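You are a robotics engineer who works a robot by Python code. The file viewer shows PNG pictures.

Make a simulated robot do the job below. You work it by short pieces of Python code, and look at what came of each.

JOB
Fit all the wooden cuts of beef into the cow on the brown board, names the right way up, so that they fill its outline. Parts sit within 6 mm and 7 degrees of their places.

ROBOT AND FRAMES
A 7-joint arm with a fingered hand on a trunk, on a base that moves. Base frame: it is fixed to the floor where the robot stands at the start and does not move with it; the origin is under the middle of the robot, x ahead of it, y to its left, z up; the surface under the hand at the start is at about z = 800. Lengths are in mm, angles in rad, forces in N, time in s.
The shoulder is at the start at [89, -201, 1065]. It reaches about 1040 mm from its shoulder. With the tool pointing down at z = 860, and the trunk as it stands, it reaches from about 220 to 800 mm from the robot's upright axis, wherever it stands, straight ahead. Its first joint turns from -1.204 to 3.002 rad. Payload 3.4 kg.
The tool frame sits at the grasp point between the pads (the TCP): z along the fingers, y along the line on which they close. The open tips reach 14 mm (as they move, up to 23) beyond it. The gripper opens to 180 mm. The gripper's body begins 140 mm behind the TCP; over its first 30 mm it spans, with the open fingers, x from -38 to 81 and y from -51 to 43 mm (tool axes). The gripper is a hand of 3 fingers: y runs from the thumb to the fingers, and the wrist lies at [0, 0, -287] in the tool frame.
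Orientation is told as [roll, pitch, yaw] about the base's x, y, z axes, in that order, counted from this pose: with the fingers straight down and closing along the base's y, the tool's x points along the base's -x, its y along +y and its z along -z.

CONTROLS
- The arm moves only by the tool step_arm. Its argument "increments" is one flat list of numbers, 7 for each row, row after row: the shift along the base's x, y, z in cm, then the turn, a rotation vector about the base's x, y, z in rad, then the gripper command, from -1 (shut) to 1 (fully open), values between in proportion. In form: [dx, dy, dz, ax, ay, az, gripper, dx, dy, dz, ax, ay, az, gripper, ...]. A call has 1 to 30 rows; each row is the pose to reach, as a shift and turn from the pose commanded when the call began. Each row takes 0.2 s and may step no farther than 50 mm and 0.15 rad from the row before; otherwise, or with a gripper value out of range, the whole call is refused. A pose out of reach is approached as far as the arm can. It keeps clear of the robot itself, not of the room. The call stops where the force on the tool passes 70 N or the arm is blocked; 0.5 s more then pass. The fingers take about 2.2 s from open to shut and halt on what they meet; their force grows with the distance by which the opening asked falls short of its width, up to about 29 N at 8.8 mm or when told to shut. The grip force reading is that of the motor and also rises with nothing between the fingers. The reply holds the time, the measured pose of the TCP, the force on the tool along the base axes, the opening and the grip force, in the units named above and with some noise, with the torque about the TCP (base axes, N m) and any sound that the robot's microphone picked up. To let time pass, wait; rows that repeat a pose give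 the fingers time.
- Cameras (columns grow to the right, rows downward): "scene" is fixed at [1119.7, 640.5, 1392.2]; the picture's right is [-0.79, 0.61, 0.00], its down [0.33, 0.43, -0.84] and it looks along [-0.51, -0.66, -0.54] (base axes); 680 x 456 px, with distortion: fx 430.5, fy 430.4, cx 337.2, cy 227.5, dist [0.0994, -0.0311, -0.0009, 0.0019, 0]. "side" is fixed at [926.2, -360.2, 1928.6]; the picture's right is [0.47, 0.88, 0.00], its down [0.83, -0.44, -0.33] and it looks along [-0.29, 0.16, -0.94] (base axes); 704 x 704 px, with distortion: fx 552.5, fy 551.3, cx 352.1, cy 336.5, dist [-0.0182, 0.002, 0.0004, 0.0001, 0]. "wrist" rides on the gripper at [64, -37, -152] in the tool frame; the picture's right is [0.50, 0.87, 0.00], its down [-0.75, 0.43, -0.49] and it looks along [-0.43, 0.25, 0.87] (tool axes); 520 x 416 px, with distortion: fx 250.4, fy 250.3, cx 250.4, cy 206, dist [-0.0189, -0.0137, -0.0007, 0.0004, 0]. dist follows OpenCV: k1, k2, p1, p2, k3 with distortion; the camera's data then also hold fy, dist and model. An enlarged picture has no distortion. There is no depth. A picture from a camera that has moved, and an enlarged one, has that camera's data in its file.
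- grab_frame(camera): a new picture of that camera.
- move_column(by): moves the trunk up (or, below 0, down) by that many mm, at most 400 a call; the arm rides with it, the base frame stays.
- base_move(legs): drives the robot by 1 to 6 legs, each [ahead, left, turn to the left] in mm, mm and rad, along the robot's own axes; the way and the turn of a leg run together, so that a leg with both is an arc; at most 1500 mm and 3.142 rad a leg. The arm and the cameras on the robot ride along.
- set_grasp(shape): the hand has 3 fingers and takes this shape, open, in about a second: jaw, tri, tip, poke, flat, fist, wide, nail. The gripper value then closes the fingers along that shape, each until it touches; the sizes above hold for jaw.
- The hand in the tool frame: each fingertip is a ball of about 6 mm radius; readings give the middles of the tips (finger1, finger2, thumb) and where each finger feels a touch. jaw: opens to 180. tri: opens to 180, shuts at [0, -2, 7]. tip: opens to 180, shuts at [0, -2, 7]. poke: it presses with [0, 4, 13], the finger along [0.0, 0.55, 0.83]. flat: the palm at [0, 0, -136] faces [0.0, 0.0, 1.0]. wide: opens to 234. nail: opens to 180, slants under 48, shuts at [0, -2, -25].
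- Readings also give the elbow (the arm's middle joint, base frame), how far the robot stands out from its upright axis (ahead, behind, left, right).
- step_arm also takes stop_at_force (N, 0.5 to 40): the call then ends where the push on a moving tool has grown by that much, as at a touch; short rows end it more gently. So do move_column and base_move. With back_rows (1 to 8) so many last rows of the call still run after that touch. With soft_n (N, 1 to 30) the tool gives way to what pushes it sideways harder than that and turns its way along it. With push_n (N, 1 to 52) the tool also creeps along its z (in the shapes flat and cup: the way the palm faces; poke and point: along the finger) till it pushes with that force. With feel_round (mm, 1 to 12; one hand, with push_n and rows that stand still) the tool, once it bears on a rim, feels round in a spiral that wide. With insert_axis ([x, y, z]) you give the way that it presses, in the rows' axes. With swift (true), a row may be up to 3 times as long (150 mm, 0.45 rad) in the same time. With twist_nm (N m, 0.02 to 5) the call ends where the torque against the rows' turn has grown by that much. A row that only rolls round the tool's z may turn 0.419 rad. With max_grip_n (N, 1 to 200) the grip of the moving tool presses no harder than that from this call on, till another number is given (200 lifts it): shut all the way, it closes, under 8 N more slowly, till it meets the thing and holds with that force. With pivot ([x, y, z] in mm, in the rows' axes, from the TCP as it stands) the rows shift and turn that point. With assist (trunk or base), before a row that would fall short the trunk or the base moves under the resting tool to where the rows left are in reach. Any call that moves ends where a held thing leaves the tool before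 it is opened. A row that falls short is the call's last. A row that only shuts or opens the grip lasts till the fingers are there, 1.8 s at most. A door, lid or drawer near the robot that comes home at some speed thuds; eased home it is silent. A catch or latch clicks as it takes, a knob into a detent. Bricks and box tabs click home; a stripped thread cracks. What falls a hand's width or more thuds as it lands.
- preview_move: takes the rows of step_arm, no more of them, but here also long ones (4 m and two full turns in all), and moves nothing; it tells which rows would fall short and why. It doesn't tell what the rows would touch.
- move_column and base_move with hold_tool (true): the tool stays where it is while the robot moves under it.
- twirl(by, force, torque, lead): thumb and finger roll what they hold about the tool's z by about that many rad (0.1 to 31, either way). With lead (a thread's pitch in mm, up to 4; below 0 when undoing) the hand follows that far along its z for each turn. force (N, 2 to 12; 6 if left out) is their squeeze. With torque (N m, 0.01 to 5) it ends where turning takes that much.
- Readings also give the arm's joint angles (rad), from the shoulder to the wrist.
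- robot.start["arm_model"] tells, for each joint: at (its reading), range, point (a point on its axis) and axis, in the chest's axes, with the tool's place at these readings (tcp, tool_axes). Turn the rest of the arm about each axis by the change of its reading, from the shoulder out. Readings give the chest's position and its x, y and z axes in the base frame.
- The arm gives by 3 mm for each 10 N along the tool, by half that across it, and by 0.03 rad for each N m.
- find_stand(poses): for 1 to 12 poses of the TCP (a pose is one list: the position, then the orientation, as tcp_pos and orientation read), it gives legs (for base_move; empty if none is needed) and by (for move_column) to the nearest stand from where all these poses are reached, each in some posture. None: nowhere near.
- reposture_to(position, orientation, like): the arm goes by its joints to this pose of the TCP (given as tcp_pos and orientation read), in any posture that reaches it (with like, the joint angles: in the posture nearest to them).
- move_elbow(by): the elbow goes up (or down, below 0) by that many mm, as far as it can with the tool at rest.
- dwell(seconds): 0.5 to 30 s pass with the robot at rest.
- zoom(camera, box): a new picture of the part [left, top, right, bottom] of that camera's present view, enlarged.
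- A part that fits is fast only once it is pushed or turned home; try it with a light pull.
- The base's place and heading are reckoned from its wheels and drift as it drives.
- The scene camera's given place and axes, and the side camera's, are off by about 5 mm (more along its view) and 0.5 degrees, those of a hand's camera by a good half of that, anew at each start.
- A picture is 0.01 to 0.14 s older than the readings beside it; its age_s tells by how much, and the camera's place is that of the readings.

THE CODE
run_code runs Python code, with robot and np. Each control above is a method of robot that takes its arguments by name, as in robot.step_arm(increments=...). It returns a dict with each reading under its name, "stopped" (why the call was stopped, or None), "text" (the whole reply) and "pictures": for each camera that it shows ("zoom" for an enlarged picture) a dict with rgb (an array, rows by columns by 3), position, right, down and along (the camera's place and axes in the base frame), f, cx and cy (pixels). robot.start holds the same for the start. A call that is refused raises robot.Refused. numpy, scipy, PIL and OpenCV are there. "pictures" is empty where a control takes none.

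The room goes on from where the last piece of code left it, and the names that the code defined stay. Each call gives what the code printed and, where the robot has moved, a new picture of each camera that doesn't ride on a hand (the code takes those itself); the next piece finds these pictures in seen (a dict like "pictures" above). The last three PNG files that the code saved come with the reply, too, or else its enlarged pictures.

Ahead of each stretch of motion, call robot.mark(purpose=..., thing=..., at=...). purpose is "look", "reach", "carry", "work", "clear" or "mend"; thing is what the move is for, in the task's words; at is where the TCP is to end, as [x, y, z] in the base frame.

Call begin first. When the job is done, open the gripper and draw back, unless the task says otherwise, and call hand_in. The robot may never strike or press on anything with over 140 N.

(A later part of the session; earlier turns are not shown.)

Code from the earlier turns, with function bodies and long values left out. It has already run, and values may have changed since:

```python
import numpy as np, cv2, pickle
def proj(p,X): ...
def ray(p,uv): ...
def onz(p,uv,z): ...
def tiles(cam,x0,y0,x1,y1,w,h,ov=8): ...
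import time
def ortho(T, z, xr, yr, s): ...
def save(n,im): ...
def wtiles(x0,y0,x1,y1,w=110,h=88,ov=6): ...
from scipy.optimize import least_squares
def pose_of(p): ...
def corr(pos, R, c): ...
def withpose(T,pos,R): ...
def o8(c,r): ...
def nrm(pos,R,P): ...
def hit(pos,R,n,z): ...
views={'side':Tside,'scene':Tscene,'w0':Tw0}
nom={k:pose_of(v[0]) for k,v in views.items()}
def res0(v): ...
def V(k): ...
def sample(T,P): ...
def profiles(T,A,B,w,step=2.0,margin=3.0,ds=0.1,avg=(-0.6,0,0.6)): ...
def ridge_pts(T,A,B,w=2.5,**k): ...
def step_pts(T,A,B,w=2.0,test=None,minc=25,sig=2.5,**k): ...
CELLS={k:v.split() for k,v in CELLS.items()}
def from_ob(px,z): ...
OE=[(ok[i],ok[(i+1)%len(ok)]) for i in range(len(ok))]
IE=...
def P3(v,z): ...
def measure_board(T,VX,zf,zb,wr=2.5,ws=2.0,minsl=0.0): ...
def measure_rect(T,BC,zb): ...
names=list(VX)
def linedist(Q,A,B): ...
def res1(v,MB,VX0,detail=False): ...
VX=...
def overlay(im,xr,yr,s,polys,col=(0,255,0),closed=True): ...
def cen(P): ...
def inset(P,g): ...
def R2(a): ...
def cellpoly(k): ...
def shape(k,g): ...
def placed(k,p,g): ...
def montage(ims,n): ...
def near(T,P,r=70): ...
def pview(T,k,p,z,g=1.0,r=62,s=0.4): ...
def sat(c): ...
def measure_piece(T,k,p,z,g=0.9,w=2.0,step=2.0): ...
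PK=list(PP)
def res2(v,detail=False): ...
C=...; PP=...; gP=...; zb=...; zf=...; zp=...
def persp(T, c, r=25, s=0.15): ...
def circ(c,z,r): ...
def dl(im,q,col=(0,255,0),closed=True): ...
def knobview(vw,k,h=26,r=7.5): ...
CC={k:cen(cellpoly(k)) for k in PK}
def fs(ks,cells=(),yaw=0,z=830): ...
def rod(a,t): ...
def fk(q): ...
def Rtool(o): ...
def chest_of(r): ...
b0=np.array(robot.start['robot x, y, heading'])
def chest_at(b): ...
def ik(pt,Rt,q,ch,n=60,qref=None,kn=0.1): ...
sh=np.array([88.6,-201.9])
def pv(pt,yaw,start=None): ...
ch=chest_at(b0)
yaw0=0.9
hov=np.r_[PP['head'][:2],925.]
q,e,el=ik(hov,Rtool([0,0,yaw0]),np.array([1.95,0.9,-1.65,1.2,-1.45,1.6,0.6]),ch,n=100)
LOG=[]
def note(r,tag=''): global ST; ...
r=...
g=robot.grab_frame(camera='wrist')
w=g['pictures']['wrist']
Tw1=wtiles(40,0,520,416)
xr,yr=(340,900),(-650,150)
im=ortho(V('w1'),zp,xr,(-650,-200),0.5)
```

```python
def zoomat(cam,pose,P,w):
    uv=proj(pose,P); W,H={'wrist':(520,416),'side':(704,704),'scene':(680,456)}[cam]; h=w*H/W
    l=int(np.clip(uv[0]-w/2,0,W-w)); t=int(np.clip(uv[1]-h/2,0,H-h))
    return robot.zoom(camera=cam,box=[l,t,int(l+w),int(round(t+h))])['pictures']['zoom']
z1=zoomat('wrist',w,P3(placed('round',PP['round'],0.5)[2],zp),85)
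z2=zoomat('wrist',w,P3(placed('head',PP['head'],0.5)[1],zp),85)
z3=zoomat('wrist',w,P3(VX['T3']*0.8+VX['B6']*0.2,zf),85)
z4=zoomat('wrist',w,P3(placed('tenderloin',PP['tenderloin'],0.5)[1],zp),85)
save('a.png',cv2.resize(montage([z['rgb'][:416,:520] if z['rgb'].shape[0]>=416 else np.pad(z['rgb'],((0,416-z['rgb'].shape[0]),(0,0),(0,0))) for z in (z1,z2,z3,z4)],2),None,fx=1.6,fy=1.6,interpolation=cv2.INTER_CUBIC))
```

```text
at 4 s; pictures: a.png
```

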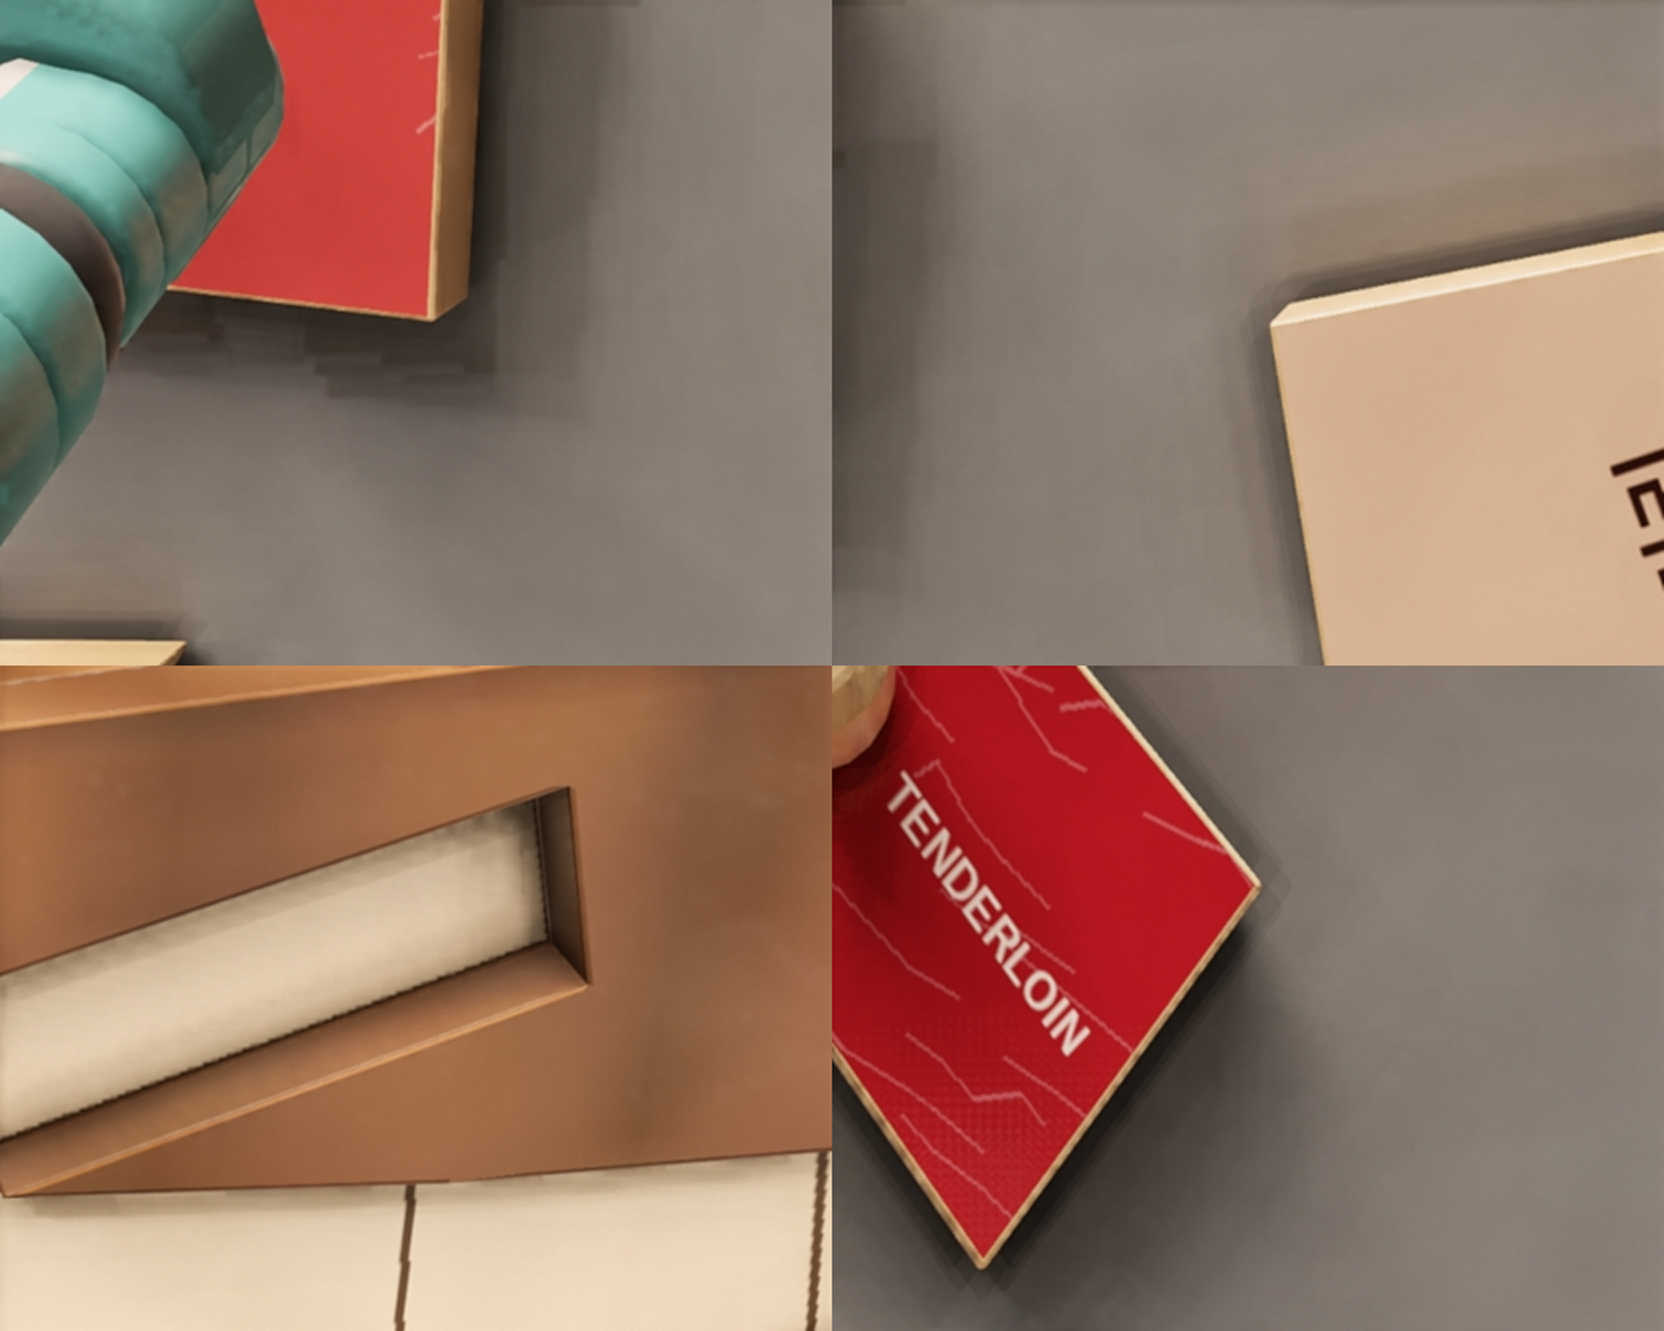

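```python
def isteal(c): return (c[...,1]>c[...,0]+6)
def edge_from(c,d,side,thr=18,win=6):
    # first colour change met when coming from the inner (side=+1) or the outer (side=-1) end of a profile
    if side<0: c=c[::-1]; d=d[::-1]
    ref=c[:3].mean(0); e=np.linalg.norm(c-ref,axis=1)
    jj=np.where(e>thr)[0]
    if len(jj)==0: return None
    j=jj[0]
    if j<4 or j>len(e)-3: return None
    ref=c[max(0,j-win-2):max(1,j-win+2)].mean(0); e=np.linalg.norm(c-ref,axis=1); e[:max(0,j-win)]=0
    lev=e[j:j+win].max()/2
    if lev<thr*0.6: return None
    k=np.where(e>lev)[0][0]
    if k==0: return None
    return d[k-1]+(d[k]-d[k-1])*(lev-e[k-1])/(e[k]-e[k-1])
def robust_line(s,d,tol=0.15,minn=4,maxsl=0.06):
    s=np.asarray(s);d=np.asarray(d)
    if len(s)<minn: return None
    best=None
    idx=np.unique(np.linspace(0,len(s)-1,min(len(s),10)).astype(int))
    for i in idx:
        for j in idx:
            if j<=i: continue
            sl=(d[j]-d[i])/(s[j]-s[i])
            if abs(sl)>maxsl: continue
            m=abs(d-d[i]-sl*(s-s[i]))<tol
            if best is None or m.sum()>best.sum(): best=m
    if best is None or best.sum()<max(minn,0.5*len(s)): return None
    co=np.polyfit(s[best],d[best],1); m=abs(d-np.polyval(co,s))<tol
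    if m.sum()<minn: return None
    co=np.polyfit(s[m],d[m],1); mu,sd=s[m].mean(),s[m].std()
    return np.array([mu-sd,mu+sd]),np.polyval(co,[mu-sd,mu+sd]),int(m.sum())
def find_edge(T,A,B,ty,w=1.5,step=1.5,margin=3.0,maxsl=0.06):
    pos,R=pose_of(T[0]); mid=(A+B)/2; L=np.linalg.norm(B-A)
    if L<2*margin+3*step or (mid-pos)@R[:,2]<50: return None
    Tn=near(T,mid,L/2+5)
    if not Tn: return None
    t=(B-A)/L; n=np.cross([0,0,1.],t); n/=np.linalg.norm(n)
    u=proj(Tn[0],np.array([mid,mid+t,mid+n])); tt=(u[1]-u[0])/np.linalg.norm(u[1]-u[0]); px=1/abs(np.cross(np.r_[tt,0],np.r_[u[2]-u[0],0])[2])
    if px>0.9: return None
    ds=max(0.05,px/2.5); w=max(w,5*px)
    P0,n,d,I=profiles(Tn,A,B,w,step=step,margin=margin,ds=ds,avg=(-0.5,0,0.5))
    S=[];Dd=[]
    for p,c in zip(P0,I):
        if np.isnan(c).any() or isteal(c).any(): continue
        i,o=c[:3].mean(0),c[-3:].mean(0); x=None
        if ty=='f':
            g=c.mean(1); l,r_=i.mean(),o.mean()
            if min(l,r_)<70 or abs(l-r_)>25 or sat(i)>0.4 or sat(o)>0.4: continue
            dk=np.linspace(l,r_,len(g))-g
            if dk.max()<25: continue
            ww=np.clip(dk-0.3*dk.max(),0,None); x=ww@d/ww.sum()
        elif ty=='w':
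            if sat(i)<0.4 and i.mean()>70 and i.mean()>c.mean(1).min()+25: x=edge_from(c,d,1,thr=30)
        elif ty=='b':
            if sat(i)<0.4 and i.mean()>o.mean()+15 and sat(o)>0.3: x=edge_from(c,d,1,thr=30)
        elif ty=='r':
            if sat(o)<0.24 and sat(i)>0.3: x=edge_from(c,d,-1,thr=18)
        elif ty in 'ot':
            if sat(o)<0.27 and o.mean()<165 and (sat(i)>0.15 or i.mean()>o.mean()+30): x=edge_from(c,d,-1,thr=22)
        elif ty=='O': x=edge_from(c,d,-1,thr=18)
        elif ty=='p': x=edge_from(c,d,1,thr=14)
        if x is not None: S.append((p-A)@t); Dd.append(x)
    f=robust_line(S,Dd,tol=max(0.12,0.5*px),maxsl=maxsl)
    if f is None: return None
    Q=A+f[0][:,None]*t+f[1][:,None]*n
    return dict(n=nrm(pos,R,Q),cnt=f[2],px=px,sl=(pos-mid)@n/(pos[2]-mid[2]),d=f[1],ty=ty)
G=dict(zf=zf,zb=zb,zp=zp,zt=zp-12,dl=0.,cb=0.6,g=0.3,cp=0.7,gp=1.1,hw=0.55,be=0.1,gt=0.3)
def offs(G,ty,sl,px):
    s=np.minimum(abs(sl),1)
    return dict(f=0*s,w=-G['hw']+G['be']*px,b=G['dl']+G['cb']*s+G['be']*px,r=0*s,o=-G['g']-G['cp']*s+G['be']*px,O=-G['g']-G['cp']*s,t=-G['gt']+G['be']*px,p=-G['gp']-G['be']*px)[ty]
ZL=dict(f='zf',w='zf',b='zb',r='zb',o='zp',p='zp',t='zt')
def oedge(A,B,z,off):
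    t=(B-A)/np.linalg.norm(B-A); n=np.array([-t[1],t[0]]); return P3(A+n*off,z),P3(B+n*off,z)
def slope(pos,A,B,z):
    t=(B-A)/np.linalg.norm(B-A); return (pos[:2]-(A+B)/2)@np.array([-t[1],t[0]])/(pos[2]-z)
def meas_board(T,w=1.5,maxd=1e9,maxsl=0.06):
    pos=T[0]['position']; M=[]
    def add(a,b,ty,sl,**k):
        if np.linalg.norm((VX[a]+VX[b])/2-pos[:2])>maxd: return
        m=find_edge(T,*oedge(VX[a],VX[b],G[ZL[ty]],offs(G,ty,sl,0.2)),ty,maxsl=maxsl,**k)
        if m: m.update(a=a,b=b,k=None); M.append(m)
    for a,b in IE: add(a,b,'f',0,w=w+0.7,margin=4)
    for a,b in OE:
        sl=slope(pos,VX[a],VX[b],G['zb'])
        if sl>0.2: add(a,b,'b',sl,w=w)
        elif sl<-0.03: add(a,b,'w',sl,w=w)
    for i in range(4):
        a,b='R%d'%i,'R%d'%((i+1)%4); sl=slope(pos,VX[a],VX[b],G['zb'])
        if sl<-0.05: add(a,b,'r',sl,w=w+0.5,step=5)
    return M
def ppoly(k,p): return (cellpoly(k)-CC[k])@R2(p[2]).T+p[:2]
def meas_piece(T,k,p,w=1.5):
    pos=T[0]['position']; S=ppoly(k,p); M=[]; N=len(S)
    for i in range(N):
        A,B=S[i],S[(i+1)%N]; sl=slope(pos,A,B,G['zp'])
        for ty in (['o','p'] if sl<-0.02 else ['t','p'] if sl>0.1 else ['p']):
            if ty=='p' and k in('head','forefoot','hindfoot'): continue
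            m=find_edge(T,*oedge(A,B,G[ZL[ty]],offs(G,ty,sl,0.2)),ty,w=w)
            if m and (ty!='p' or m['px']<0.42): m.update(a=CELLS[k][i],b=CELLS[k][(i+1)%N],k=k); M.append(m)
    return M
GK=list(G); fixedv=['side','scene']
def BA(MM,HE,nf=25):
    vs=list(MM); rows=[(vi,m,j) for vi,v in enumerate(vs) for m in MM[v] for j in (0,1)]
    vi=np.array([r[0] for r in rows]); nn=np.array([np.r_[r[1]['n'][r[2]],1] for r in rows]); ty=np.array([r[1]['ty'] for r in rows])
    ia=np.array([names.index(r[1]['a']) for r in rows]); ib=np.array([names.index(r[1]['b']) for r in rows])
    ik_=np.array([PK.index(r[1]['k']) if r[1]['k'] else len(PK) for r in rows]); px=np.array([r[1]['px'] for r in rows]); sl=np.array([r[1]['sl'] for r in rows])
    sg=np.hypot(0.06,0.25*px)*np.array([np.sqrt(1+6/r[1]['cnt'])*(2.5 if r[1]['ty'] in 'rt' else 1) for r in rows])
    cc=np.array([CC[k] for k in PK]+[[0,0]]); nv=len(vs); V0=np.array([VX[n] for n in names]); P0=np.array([PP[k] for k in PK]); G0=np.array([G[k] for k in GK])
    def unpack(x):
        return x[:6],x[6:6+6*nv].reshape(-1,6),dict(zip(GK,x[6+6*nv:])),x[6+6*nv+len(GK):][:2*len(names)].reshape(-1,2),x[-3*len(PK):].reshape(-1,3)
    def f(x,det=False):
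        he,cs,g,X,P=unpack(x); ps=[corr(*nom[v],cs[i]) for i,v in enumerate(vs)]
        pos=np.array([p[0] for p in ps])[vi]; d=np.einsum('nij,nj->ni',np.array([p[1] for p in ps])[vi],nn)
        z=np.zeros(len(vi)); of=np.zeros(len(vi))
        for t in ZL:
            m=ty==t; z[m]=g[ZL[t]]; of[m]=offs(g,t,sl[m],px[m])
        Q=pos[:,:2]+d[:,:2]*((z-pos[:,2])/d[:,2])[:,None]
        Pp=np.vstack([P,[0,0,0]])[ik_]; q=Q-Pp[:,:2]; c,s=np.cos(Pp[:,2]),np.sin(Pp[:,2])
        Q=np.stack([c*q[:,0]+s*q[:,1],-s*q[:,0]+c*q[:,1]],1)+cc[ik_]
        t=X[ib]-X[ia]; t/=np.linalg.norm(t,axis=1)[:,None]; e=Q-X[ia]; r=-e[:,0]*t[:,1]+e[:,1]*t[:,0]-of
        if det: return r
        r=r/sg; r=np.sign(r)*np.sqrt(4*np.log1p(r*r/4))
        pr=[he/[3,3,3,.005,.005,.005]]
        for i,v in enumerate(vs): pr.append(cs[i]/[5,5,8,.009,.009,.009] if v in fixedv else (cs[i]-he)/[.5,.5,.5,.001,.001,.001])
        return np.concatenate([r]+pr+[(X-V0).ravel()/3,((P-P0)*[.3,.3,10]).ravel(),(np.array([g[k] for k in GK])-G0)/3])
    x0=np.r_[HE,np.concatenate([C[v] for v in vs]),G0,V0.ravel(),P0.ravel()]
    s=least_squares(f,x0,x_scale='jac',max_nfev=nf)
    he,cs,g,X,P=unpack(s.x)
    for i,v in enumerate(vs): C[v]=cs[i].copy()
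    G.update(g); VX.update(zip(names,X)); PP.update(zip(PK,P))
    r=f(s.x,True)
    for i,v in enumerate(vs): print(v,C[v],{str(t):(int(((vi==i)&(ty==t)).sum()/2),round(float(np.median(r[(vi==i)&(ty==t)])),2),round(float(np.median(abs(r[(vi==i)&(ty==t)]))),2)) for t in np.unique(ty[vi==i])})
    print('he',he,{k:round(float(v),2) for k,v in G.items()})
    return he,rows,r
HE=C['w0'].copy()
for it in range(2):
    t=time.time()
    MM={v:meas_board(V(v),w=2.0 if it==0 else 1.3)+[m for k in PK for m in meas_piece(V(v),k,PP[k],w=2.0 if it==0 else 1.3)] for v in views}
    HE,rows,rr=BA(MM,HE); print(time.time()-t)
```

```text
side [ 0.459 -0.56   6.113 -0.001  0.002 -0.004] {'b': (9, 0.03, 0.05), 'f': (31, -0.02, 0.05), 'o': (49, 0.02, 0.05), 'p': (69, -0.03, 0.08), 'r': (2, -0.06, 0.06), 't': (26, 0.15, 0.45), 'w': (16, 0.02, 0.07)}
scene [ 1.022 -4.832  4.335  0.007  0.001  0.003] {'b': (11, 0.08, 0.1), 'f': (30, 0.06, 0.07), 'o': (27, -0.03, 0.07), 'p': (27, 0.06, 0.08), 'r': (1, 0.23, 0.23), 't': (33, -0.34, 0.41), 'w': (12, 0.09, 0.12)}
w0 [-0.844  2.317  1.153 -0.004 -0.001  0.002] {'b': (13, -0.08, 0.08), 'f': (31, -0.01, 0.03), 'o': (24, 0.02, 0.09), 'p': (10, -0.11, 0.14), 'r': (2, 0.11, 0.11), 't': (22, 0.0, 0.45), 'w': (17, -0.08, 0.16)}
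w1 [-0.272  1.646  0.995 -0.003 -0.002  0.   ] {'b': (3, -0.07, 0.09), 'f': (13, 0.07, 0.07), 'o': (11, 0.02, 0.03), 'p': (22, 0.02, 0.05), 'r': (2, -0.01, 0.07), 't': (21, 0.9, 0.91), 'w': (13, -0.12, 0.41)}
he [-0.55   1.954  1.059 -0.003 -0.001  0.001] {'zf': 821.21, 'zb': 830.56, 'zp': 816.13, 'zt': 802.94, 'dl': -0.33, 'cb': -0.22, 'g': 0.6, 'cp': 0.37, 'gp': 1.04, 'hw': 0.88, 'be': 0.44, 'gt': 0.52}
9.710867881774902
side [ 0.473 -1.185  6.996 -0.002  0.002 -0.004] {'b': (9, 0.01, 0.08), 'f': (31, -0.02, 0.05), 'o': (49, 0.01, 0.04), 'p': (69, -0.02, 0.08), 'r': (2, -0.03, 0.03), 't': (23, 0.33, 0.44), 'w': (17, 0.02, 0.07)}
scene [ 1.001 -4.828  5.262  0.007  0.001  0.003] {'b': (11, 0.19, 0.19), 'f': (30, 0.06, 0.07), 'o': (28, -0.02, 0.07), 'p': (27, 0.06, 0.08), 'r': (1, 0.12, 0.12), 't': (30, -0.49, 0.66), 'w': (13, 0.05, 0.13)}
w0 [-0.584  2.468  1.572 -0.004 -0.001  0.002] {'b': (13, -0.06, 0.07), 'f': (31, -0.0, 0.04), 'o': (24, 0.03, 0.08), 'p': (10, -0.09, 0.12), 'r': (2, -0.01, 0.06), 't': (23, 0.21, 0.52), 'w': (13, -0.12, 0.12)}
w1 [-0.161  1.95   1.339 -0.003 -0.001  0.   ] {'b': (9, -0.01, 0.04), 'f': (28, 0.03, 0.06), 'o': (25, 0.0, 0.04), 'p': (29, -0.01, 0.07), 'r': (2, 0.0, 0.07), 't': (19, 0.13, 0.48), 'w': (14, 0.01, 0.14)}
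he [-0.367  2.179  1.436 -0.003 -0.001  0.001] {'zf': 821.31, 'zb': 830.9, 'zp': 816.3, 'zt': 802.37, 'dl': -0.31, 'cb': 0.02, 'g': 0.6, 'cp': 0.4, 'gp': 1.06, 'hw': 0.87, 'be': 0.4, 'gt': 0.82}
8.390935182571411
at 4 s; pictures: none, as the robot has not moved
```

```python
ims=[]
for vw,k,vi in [('scene','rump',3),('scene','rump',0),('scene','hindshank',0),('scene','hindshank',2),('w1','hindfoot',1),('w1','hindfoot',2),('w1','ribeye',0),('w1','navel',0)]:
    S=inset(ppoly(k,PP[k]),0.6); c=P3(S[vi],G['zp']-7)
    im,pr=persp(V(vw),c,r=14,s=0.06)
    for z,col in ((G['zp']-0.5,(0,255,0)),(G['zp']-14,(0,255,255))):
        for P in pr(np.array([P3(s,z) for s in S])): cv2.circle(im,tuple(np.round(P).astype(int)),2,col,-1)
    ims.append(im)
save('a.png',montage(ims,4))
for (vi,m,j),r in zip(rows,rr):
    if m['ty']=='t' and j==0: print(list(MM)[vi],m['k'],round(m['sl'],2),round(r,2),end=' | ')
```

```text
side hindshank 0.49 0.46 | side rump 0.22 0.69 | side brisket 0.4 0.26 | side brisket 0.3 -0.87 | side flank 0.2 0.66 | side foreshank 0.19 -0.3 | side hindfoot 0.14 0.58 | side round 0.16 -0.36 | side head 0.17 -0.29 | side head 0.16 -0.3 | side tenderloin 0.3 0.44 | side chuck 0.33 0.62 | side shoulder 0.42 0.52 | side navel 0.44 0.58 | side skirt 0.13 0.73 | side skirt 0.59 0.17 | side forefoot 0.29 0.85 | side forefoot 0.36 0.12 | side shortrib 0.68 0.26 | side shortrib 0.16 -0.27 | side neck 0.59 0.14 | side neck 0.15 -0.36 | side knuckle 0.46 0.6 | scene hindshank 0.76 -0.66 | scene rump 0.55 -0.49 | scene rump 0.69 -0.49 | scene rump 0.33 0.18 | scene brisket 0.62 -0.79 | scene brisket 0.87 -0.58 | scene striploin 0.51 -0.15 | scene striploin 0.83 -0.91 | scene flank 0.8 -0.55 | scene foreshank 1.26 -0.85 | scene foreshank 0.72 0.32 | scene ribeye 1.12 -0.73 |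 scene hindfoot 1.58 -1.07 | scene point 1.69 -1.25 | scene point 0.1 1.01 | scene tail 1.1 -1.01 | scene tail 0.46 0.91 | scene round 0.24 1.41 | scene shoulder 1.18 1.96 | scene navel 1.24 0.7 | scene skirt 0.84 0.49 | scene skirt 0.19 -0.6 | scene forefoot 0.78 -0.58 | scene forefoot 0.64 -0.33 | scene shortrib 1.04 -0.02 | scene neck 0.44 -0.05 | scene neck 0.97 -0.78 | scene knuckle 0.58 -1.09 | scene knuckle 1.28 0.34 | scene knuckle 1.05 -0.55 | w0 rump 0.9 0.19 | w0 striploin 0.92 0.07 | w0 foreshank 0.24 1.45 | w0 ribeye 1.33 0.42 | w0 ribeye 0.34 -1.02 | w0 hindfoot 0.66 0.52 | w0 hindfoot 0.86 0.38 | w0 point 0.66 0.03 | w0 point 1.13 0.63 | w0 tail 0.14 -0.35 | w0 round 0.3 0.62 | w0 round 1.09 0.51 | w0 head 0.58 -0.05 | w0 head 0.69 0.84 | w0 tenderloin 0.43 -1.2 | w0 tenderloin 0.74 -0.03 | w0 chuck 0.38 0.28 | w0 shoulder 0.43 -1.29 | w0 shoulder 0.22 0.25 | w0 navel 0.24 -0.58 | w0 skirt 0.97 -0.06 | w0 skirt 0.95 0.78 | w0 forefoot 0.61 1.03 | w1 brisket 1.35 0.11 | w1 striploin 2.02 0.21 | w1 striploin 0.61 0.5 | w1 flank 1.49 0.27 | w1 foreshank 0.67 0.61 | w1 ribeye 1.04 0.86 | w1 ribeye 0.59 -0.5 | w1 hindfoot 1.11 0.92 | w1 point 0.84 0.62 | w1 point 0.4 -0.05 | w1 tail 0.4 -1.07 | w1 round 0.16 1.08 | w1 round 0.33 -0.83 | w1 head 0.14 -0.29 | w1 chuck 0.14 -0.46 | w1 navel 0.22 0.02 | w1 navel 0.77 0.08 | w1 shortrib 1.23 0.76 | w1 neck 1.69 -0.72 |
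at 4 s; pictures: a.png
```

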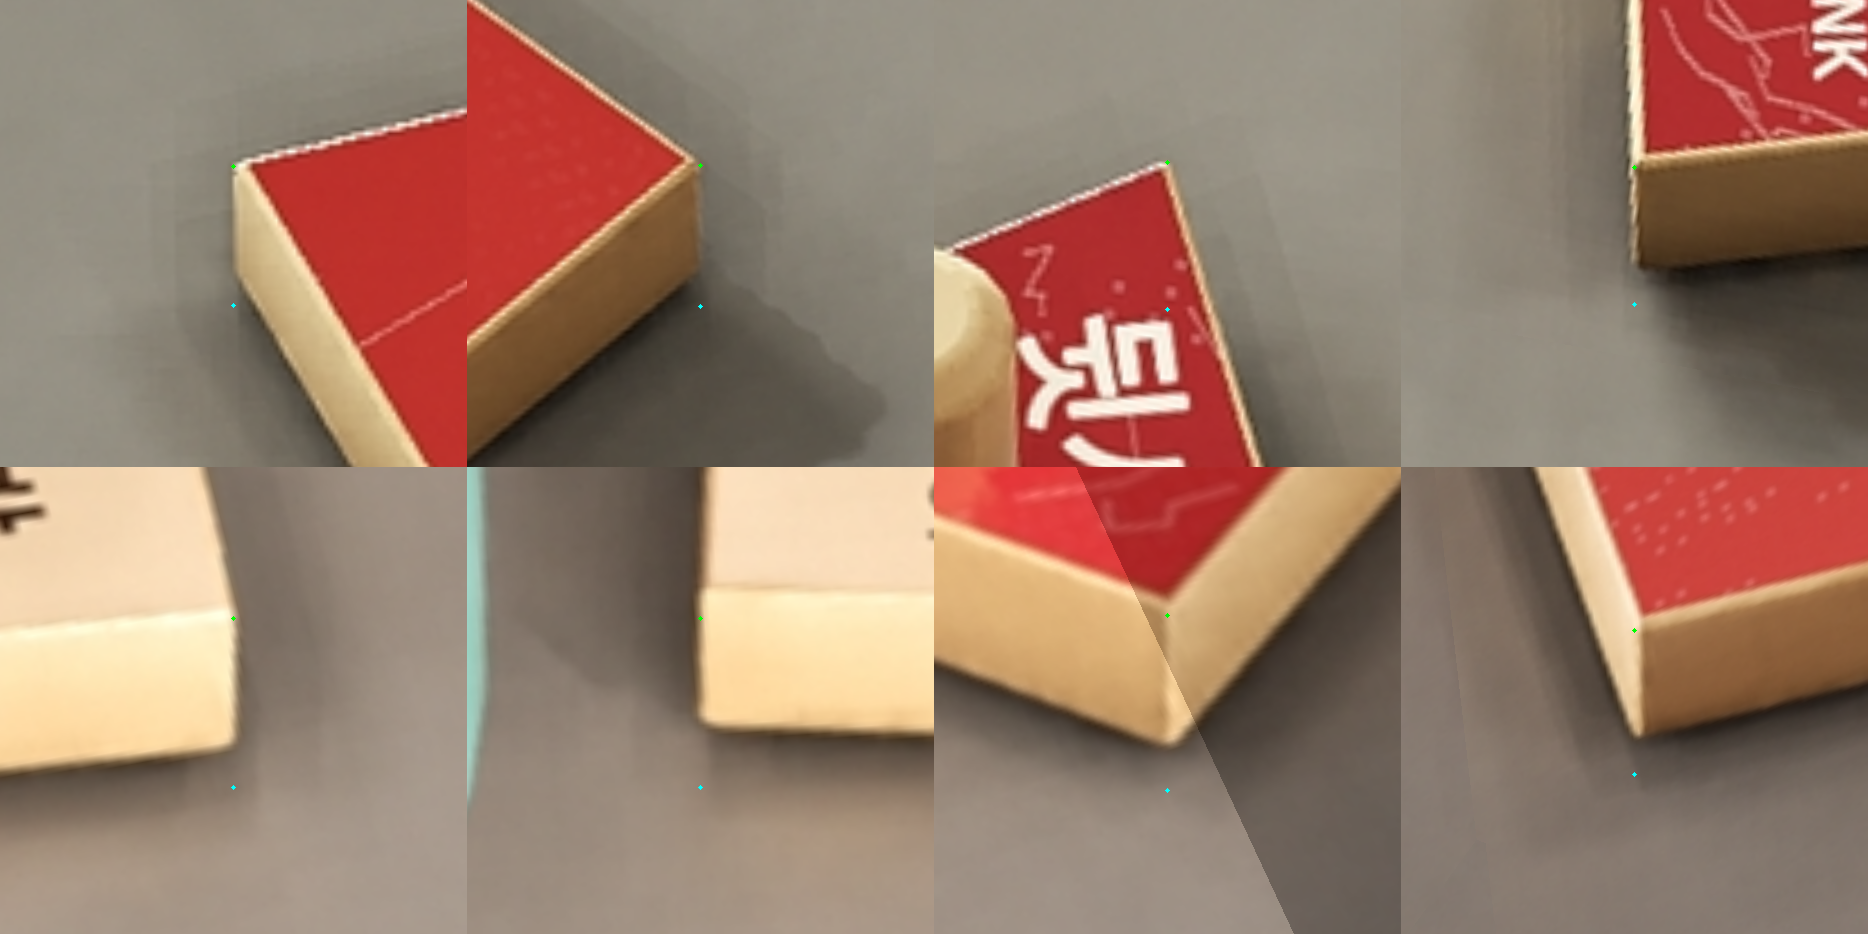

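```python
G['zt']=G['zp']-10.6; G['gt']=0.6
for it in range(2):
    MM={v:meas_board(V(v),w=1.3)+[m for k in PK for m in meas_piece(V(v),k,PP[k],w=1.3)] for v in views}
    HE,rows,rr=BA(MM,HE)
bad=[(list(MM)[vi],m['k'],m['ty'],m['a'],m['b'],round(float(r),2)) for (vi,m,j),r in zip(rows,rr) if abs(r)>0.35 and m['ty']!='t']
print(bad)
from collections import Counter
print([(e,''.join(sorted(m['ty'] for v in MM for m in MM[v] if (m['a'],m['b'])==e))) for e in OE])
for k in PK: print(k,PP[k],cen(cellpoly(k))-CC[k])
# table plane from the corners of the table top seen by the side and hand cameras
pickle.dump((G,VX,PP,CC,C,HE),open('model.pkl','wb'))
```

```text
side [ 0.404 -1.431  7.326 -0.002  0.002 -0.004] {'b': (9, -0.01, 0.07), 'f': (31, -0.01, 0.05), 'o': (49, 0.01, 0.05), 'p': (69, -0.02, 0.08), 'r': (2, -0.02, 0.04), 't': (23, 0.04, 0.28), 'w': (17, 0.01, 0.07)}
scene [ 1.059 -5.063  5.727  0.007  0.001  0.003] {'b': (11, 0.18, 0.18), 'f': (30, 0.07, 0.08), 'o': (28, -0.01, 0.06), 'p': (27, 0.06, 0.08), 'r': (1, 0.08, 0.08), 't': (27, 0.0, 0.25), 'w': (13, 0.06, 0.14)}
w0 [-0.403  2.695  1.575 -0.004 -0.001  0.002] {'b': (12, -0.06, 0.08), 'f': (31, -0.01, 0.04), 'o': (23, 0.04, 0.07), 'p': (10, -0.09, 0.13), 'r': (2, -0.05, 0.06), 't': (19, 0.31, 0.52), 'w': (13, -0.11, 0.11)}
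w1 [-0.044  2.323  1.29  -0.003 -0.001  0.001] {'b': (9, -0.01, 0.04), 'f': (28, 0.03, 0.05), 'o': (25, -0.01, 0.04), 'p': (28, -0.01, 0.06), 'r': (2, 0.01, 0.05), 't': (19, -0.16, 0.33), 'w': (16, -0.02, 0.15)}
he [-0.221  2.475  1.413 -0.003 -0.001  0.001] {'zf': 821.71, 'zb': 831.32, 'zp': 816.69, 'zt': 804.33, 'dl': -0.28, 'cb': 0.0, 'g': 0.59, 'cp': 0.38, 'gp': 1.06, 'hw': 0.87, 'be': 0.38, 'gt': 0.97}
side [ 0.49  -1.445  7.795 -0.002  0.002 -0.004] {'b': (9, -0.01, 0.07), 'f': (31, -0.02, 0.05), 'o': (49, 0.02, 0.05), 'p': (69, -0.01, 0.08), 'r': (2, -0.02, 0.03), 't': (26, 0.06, 0.33), 'w': (17, 0.01, 0.06)}
scene [ 1.073 -5.291  6.116  0.007  0.001  0.003] {'b': (11, 0.18, 0.18), 'f': (30, 0.07, 0.08), 'o': (28, -0.01, 0.05), 'p': (27, 0.07, 0.08), 'r': (1, 0.07, 0.07), 't': (33, -0.01, 0.16), 'w': (13, 0.06, 0.14)}
w0 [-0.24   2.904  1.685 -0.004 -0.001  0.002] {'b': (12, -0.07, 0.08), 'f': (31, -0.01, 0.04), 'o': (23, 0.03, 0.07), 'p': (10, -0.09, 0.12), 'r': (2, -0.05, 0.07), 't': (23, 0.19, 0.48), 'w': (13, -0.11, 0.11)}
w1 [ 0.096  2.58   1.37  -0.003 -0.001  0.001] {'b': (9, -0.02, 0.04), 'f': (28, 0.03, 0.05), 'o': (25, -0.01, 0.04), 'p': (29, -0.02, 0.07), 'r': (2, 0.01, 0.06), 't': (20, -0.13, 0.39), 'w': (16, -0.02, 0.15)}
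he [-0.071  2.704  1.507 -0.003 -0.001  0.001] {'zf': 821.92, 'zb': 831.51, 'zp': 816.88, 'zt': 803.57, 'dl': -0.29, 'cb': -0.01, 'g': 0.61, 'cp': 0.37, 'gp': 1.06, 'hw': 0.89, 'be': 0.41, 'gt': 1.15}
[('side', 'brisket', 'p', 'E2', 'E1', 0.35), ('side', 'brisket', 'p', 'E2', 'E1', 0.5), ('side', 'brisket', 'p', 'E1', 'E0', 0.52), ('side', 'brisket', 'p', 'E1', 'E0', 0.53), ('side', 'brisket', 'p', 'E0', 'D1', 0.51), ('side', 'brisket', 'p', 'E0', 'D1', 0.4), ('side', 'striploin', 'p', 'A4', 'A5', 0.35), ('side', 'striploin', 'p', 'B5', 'B4', 0.61), ('side', 'striploin', 'p', 'B5', 'B4', 0.64), ('side', 'striploin', 'p', 'B4', 'A4', 0.45), ('side', 'striploin', 'p', 'B4', 'A4', 0.46), ('side', 'point', 'p', 'E3', 'E2', 0.63), ('side', 'point', 'p', 'E3', 'E2', 0.65), ('side', 'chuck', 'p', 'A2', 'A3', 0.38), ('side', 'chuck', 'p', 'A2', 'A3', 0.49), ('side', 'chuck', 'p', 'B3', 'B2', 0.52), ('side', 'chuck', 'p', 'B3', 'B2', 0.69), ('side', 'chuck', 'p', 'B2', 'A2', 0.49), ('side', 'chuck', 'p', 'B2', 'A2', 0.43), ('side', 'shortrib', 'p', 'B4', 'D4', 0.83), ('side', 'shortrib', 'p', 'B4', 'D4', 0.76), ('side', 'shortrib', 'p', 'D2', 'B3', 0.72), ('side', 'shortrib', 'p', 'D2', 'B3', 0.73), ('side', 'knuckle', 'p', 'D6', 'D7', 0.52), ('side', 'knuckle', 'p', 'E6', 'E5', 0.57), ('side', 'knuckle', 'p', 'E6', 'E5', 0.59), ('scene', None, 'f', 'D6', 'E5', 0.4), ('scene', None, 'w', 'G4', 'G3', 0.37), ('scene', None, 'b', 'F3', 'E6', 0.42), ('scene', None, 'b', 'E6', 'E5', 0.56), ('scene', None, 'b', 'E6', 'E5', 0.59), ('scene', None, 'w', 'E5', 'E4', -2.72), ('scene', None, 'w', 'E5', 'E4', -2.71), ('scene', None, 'w', 'E4', 'E3', 0.45), ('scene', None, 'b', 'G1', 'F1', 0.48), ('scene', None, 'b', 'F1', 'E1', 0.37), ('scene', None, 'b', 'F1', 'E1', 0.55), ('scene', None, 'b',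 'E0', 'D1', 0.65), ('scene', None, 'w', 'B1', 'H2', -2.17), ('scene', None, 'w', 'B1', 'H2', -2.16), ('scene', 'brisket', 'o', 'E2', 'E1', -0.4), ('scene', 'brisket', 'p', 'E2', 'E1', 0.52), ('scene', 'brisket', 'p', 'E1', 'E0', 0.37), ('scene', 'brisket', 'p', 'E0', 'D1', 0.62), ('scene', 'brisket', 'p', 'E0', 'D1', 0.58), ('scene', 'striploin', 'p', 'A4', 'A5', 0.43), ('scene', 'striploin', 'p', 'A4', 'A5', 0.51), ('scene', 'striploin', 'p', 'B5', 'B4', 0.44), ('scene', 'striploin', 'p', 'B5', 'B4', 0.59), ('scene', 'striploin', 'p', 'B4', 'A4', 0.4), ('scene', 'striploin', 'p', 'B4', 'A4', 0.46), ('scene', 'ribeye', 'o', 'A3', 'A4', 0.39), ('scene', 'ribeye', 'o', 'A3', 'A4', 0.6), ('scene', 'hindfoot', 'o', 'G4', 'G3', -0.37), ('scene', 'point', 'p', 'D3', 'E3', 0.72), ('scene', 'point', 'p', 'D3', 'E3', 0.86), ('scene', 'point', 'o', 'E3', 'E2', 2.78), ('scene', 'point', 'o', 'E3', 'E2', 3.15), ('scene', 'shortrib', 'p', 'D4', 'D2', 0.59), ('scene', 'shortrib', 'p', 'D4', 'D2', 0.64), ('w0', None, 'w', 'H0', 'A1', -1.3), ('w0', None, 'w', 'H0', 'A1', -1.84), ('w0', None, 'w', 'A3', 'A4', -1.37), ('w0', None, 'w', 'A3', 'A4', -1.44), ('w0', 'brisket', 'o', 'E1', 'E0', 0.35), ('w0', 'point', 'o', 'D2', 'D3', -0.54), ('w0', 'point', 'o', 'D2', 'D3', -0.58), ('w0', 'chuck', 'p', 'B2', 'A2', 0.52), ('w0', 'chuck', 'p', 'B2', 'A2', 0.48), ('w0', 'shoulder', 'p', 'D2', 'D1', -0.69), ('w1', None, 'w', 'A1', 'A2', -1.02), ('w1', None, 'w', 'A1', 'A2', -1.0), ('w1', None, 'b', 'E2', 'F2', -0.4), ('w1', None, 'w', 'F1', 'E1', -0.57), ('w1', None, 'w', 'E0', 'D1', -0.45), ('w1', None, 'w', 'E0', 'D1', -0.45), ('w1', 'point', 'p', 'D3', 'E3', 0.36), ('w1', 'point', 'p', 'D3', 'E3', 0.38), ('w1', 'tail', 'p', 'T3', 'B6', -0.58), ('w1', 'tail', 'p', 'T3', 'B6', -0.85), ('w1', 'chuck',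 'p', 'B3', 'B2', -0.42)]
[(('H0', 'A1'), 'bbbootw'), (('A1', 'A2'), 'bboptw'), (('A2', 'A3'), 'bboppttw'), (('A3', 'A4'), 'bbboopttw'), (('A4', 'A5'), 'bboppt'), (('A5', 'A6'), 'bopptw'), (('A6', 'A7'), 'bopptww'), (('A7', 'T1'), 'bbppww'), (('T1', 'T2'), 'bppw'), (('T2', 'T3'), 'bptww'), (('T3', 'B6'), 'ooppww'), (('B6', 'D7'), 'bboppttt'), (('D7', 'E7'), 'bboo'), (('E7', 'F4'), 'boppt'), (('F4', 'G4'), 'tt'), (('G4', 'G3'), 'boootww'), (('G3', 'F3'), 'oootw'), (('F3', 'E6'), 'bopptwww'), (('E6', 'E5'), 'boptww'), (('E5', 'E4'), 'bopptwww'), (('E4', 'E3'), 'bopppwww'), (('E3', 'E2'), 'booppttwww'), (('E2', 'F2'), 'bbbooptw'), (('F2', 'G2'), 'bbotw'), (('G2', 'G1'), 'bottww'), (('G1', 'F1'), 'botww'), (('F1', 'E1'), 'bopttwww'), (('E1', 'E0'), 'oopptwww'), (('E0', 'D1'), 'bopptwww'), (('D1', 'B1'), 'optwwww'), (('B1', 'H2'), 'bbotww'), (('H2', 'H1'), 'ootwwww'), (('H1', 'H0'), 'bootwww')]
hindshank [895.588 213.993   2.736] [0.266 0.474]
rump [790.497 315.88    1.394] [-0.456  1.008]
brisket [774.922 188.554  -0.549] [ 0.238 -0.133]
striploin [796.846  60.025  -0.005] [-0.398  0.582]
flank [877.595 -48.047   2.181] [0.101 0.691]
foreshank [ 798.555 -154.597   -2.95 ] [ 0.392 -0.055]
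ribeye [ 864.894 -243.599   -2.638] [-0.353  0.419]
hindfoot [ 760.9   -244.818   -0.28 ] [ 0.159 -0.189]
point [ 864.254 -361.12     1.285] [0.126 0.352]
tail [ 884.157 -449.342    3.041] [-0.612  1.134]
round [ 801.909 -543.755   -1.868] [-0.19  0.95]
head [ 665.905 -476.492    0.177] [-0.05  -0.267]
tenderloin [ 657.009 -595.519   -2.554] [-0.253  0.663]
chuck [ 516.647 -472.54     0.591] [-0.263  0.293]
shoulder [ 467.642 -584.248    2.165] [-0.064  0.199]
navel [ 408.187 -460.56    -1.629] [0.103 0.464]
skirt [650.905 290.863   0.224] [-0.102  0.7  ]
forefoot [654.343 192.884   3.012] [ 0.454 -0.061]
shortrib [522.15  328.372  -1.113] [-0.162  0.432]
neck [405.178 329.746   1.512] [-0.059  0.093]
knuckle [420.645 203.52   -1.601] [0.154 0.938]
at 4 s; pictures: none, as the robot has not moved
```

```python
CMD=dict(p=hov.copy(),yaw=yaw0,g=1.0,tilt=np.zeros(3))
def gv(o): return float(np.clip(o/90-1,-1,1))
def mj(u): u=np.clip(u,0,1); return u**3*(10-15*u+6*u*u)
def ss(u): u=np.clip(u,0,1); return u*u*(3-2*u)
def send(P,Y,Gs,tag='',**kw):
    rows=[]
    for p,y,g in zip(P,Y,Gs): rows+=[float(x) for x in [*((np.asarray(p)-CMD['p'])/10),0,0,y-CMD['yaw'],g]]
    r=note(robot.step_arm(increments=rows,**kw),tag)
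    CMD.update(p=np.array(P[-1],float),yaw=float(Y[-1]),g=float(Gs[-1]))
    return r
def brief(r): print('t',r['time_s'],'stop',r['stopped'],'tcp',r['tcp_pos'],r['orientation'],'F',r['contact_force'],'T',r['torque'],'open',r['opening'],'gf',r['grip_force'],'q',r['joint angles'],'| cmd',CMD['p'],round(CMD['yaw'],4))
def knob(k,p=None):
    p=PP[k] if p is None else p
    return p[:2]+R2(p[2])@(cen(cellpoly(k))-CC[k])
ZG=838.5
tgt=np.r_[knob('head'),ZG]
n=12; u=np.arange(1,n+1)/n
P=[CMD['p']+(tgt-CMD['p'])*ss(x) for x in u]; Gs=[1+(gv(32)-1)*min(1,x*n/8.5) for x in u]
robot.mark(purpose='reach',thing='head piece',at=[float(x) for x in tgt])
r=send(P,[yaw0]*n,Gs,'down head'); print(r['text'])
def wshot():
    return robot.grab_frame(camera='wrist')['pictures']['wrist']
w=wshot(); print(w['position'])
z1=zoomat('wrist',w,P3(PP['head'],828),130)
z2=zoomat('scene',robot.start['pictures']['scene'],P3(PP['head'],840),60)
save('a.png',cv2.resize(w['rgb'],None,fx=2,fy=2,interpolation=cv2.INTER_CUBIC)); save('b.png',cv2.resize(z1['rgb'],None,fx=2,fy=2,interpolation=cv2.INTER_CUBIC)); save('c.png',z2['rgb'])
```

```text
time_s: 7.6
tcp_pos: [666.2, -476.4, 839.4]
orientation: [0.003, 0.001, 0.9]
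contact_force: [0.0, 0.1, 0.0]
torque: [0.02, -0.01, 0.01]
opening: 30.4
grip_force: 0.2
shape: jaw
fingertips: [[19.4, 10.7, 7.5], [-20.3, 10.9, 7.6], [-0.5, -22.1, 7.9]]
joint angles: [1.958, 1.037, -1.658, 1.068, -1.529, 1.649, 0.702]
elbow: [307.3, -516.4, 1101.2]
joints allow a turn about the tool's z of: [2.269, -3.665]
trunk travel left (down, up): [-175.0, 367.0]
robot x, y, heading: [-4.4, -0.7, 0.007]
stands out: [728.0, 255.0, 237.0, 605.0]
chest position: [72.8, -7.2, 1071.8]
chest axes: [[0.9732, 0.0014, -0.2298], [0.0, 1.0, 0.0059], [0.2298, -0.0057, 0.9732]]
[ 653.6 -549.2  990.6]
at 8 s; pictures: scene, side, a.png, b.png, c.png
```

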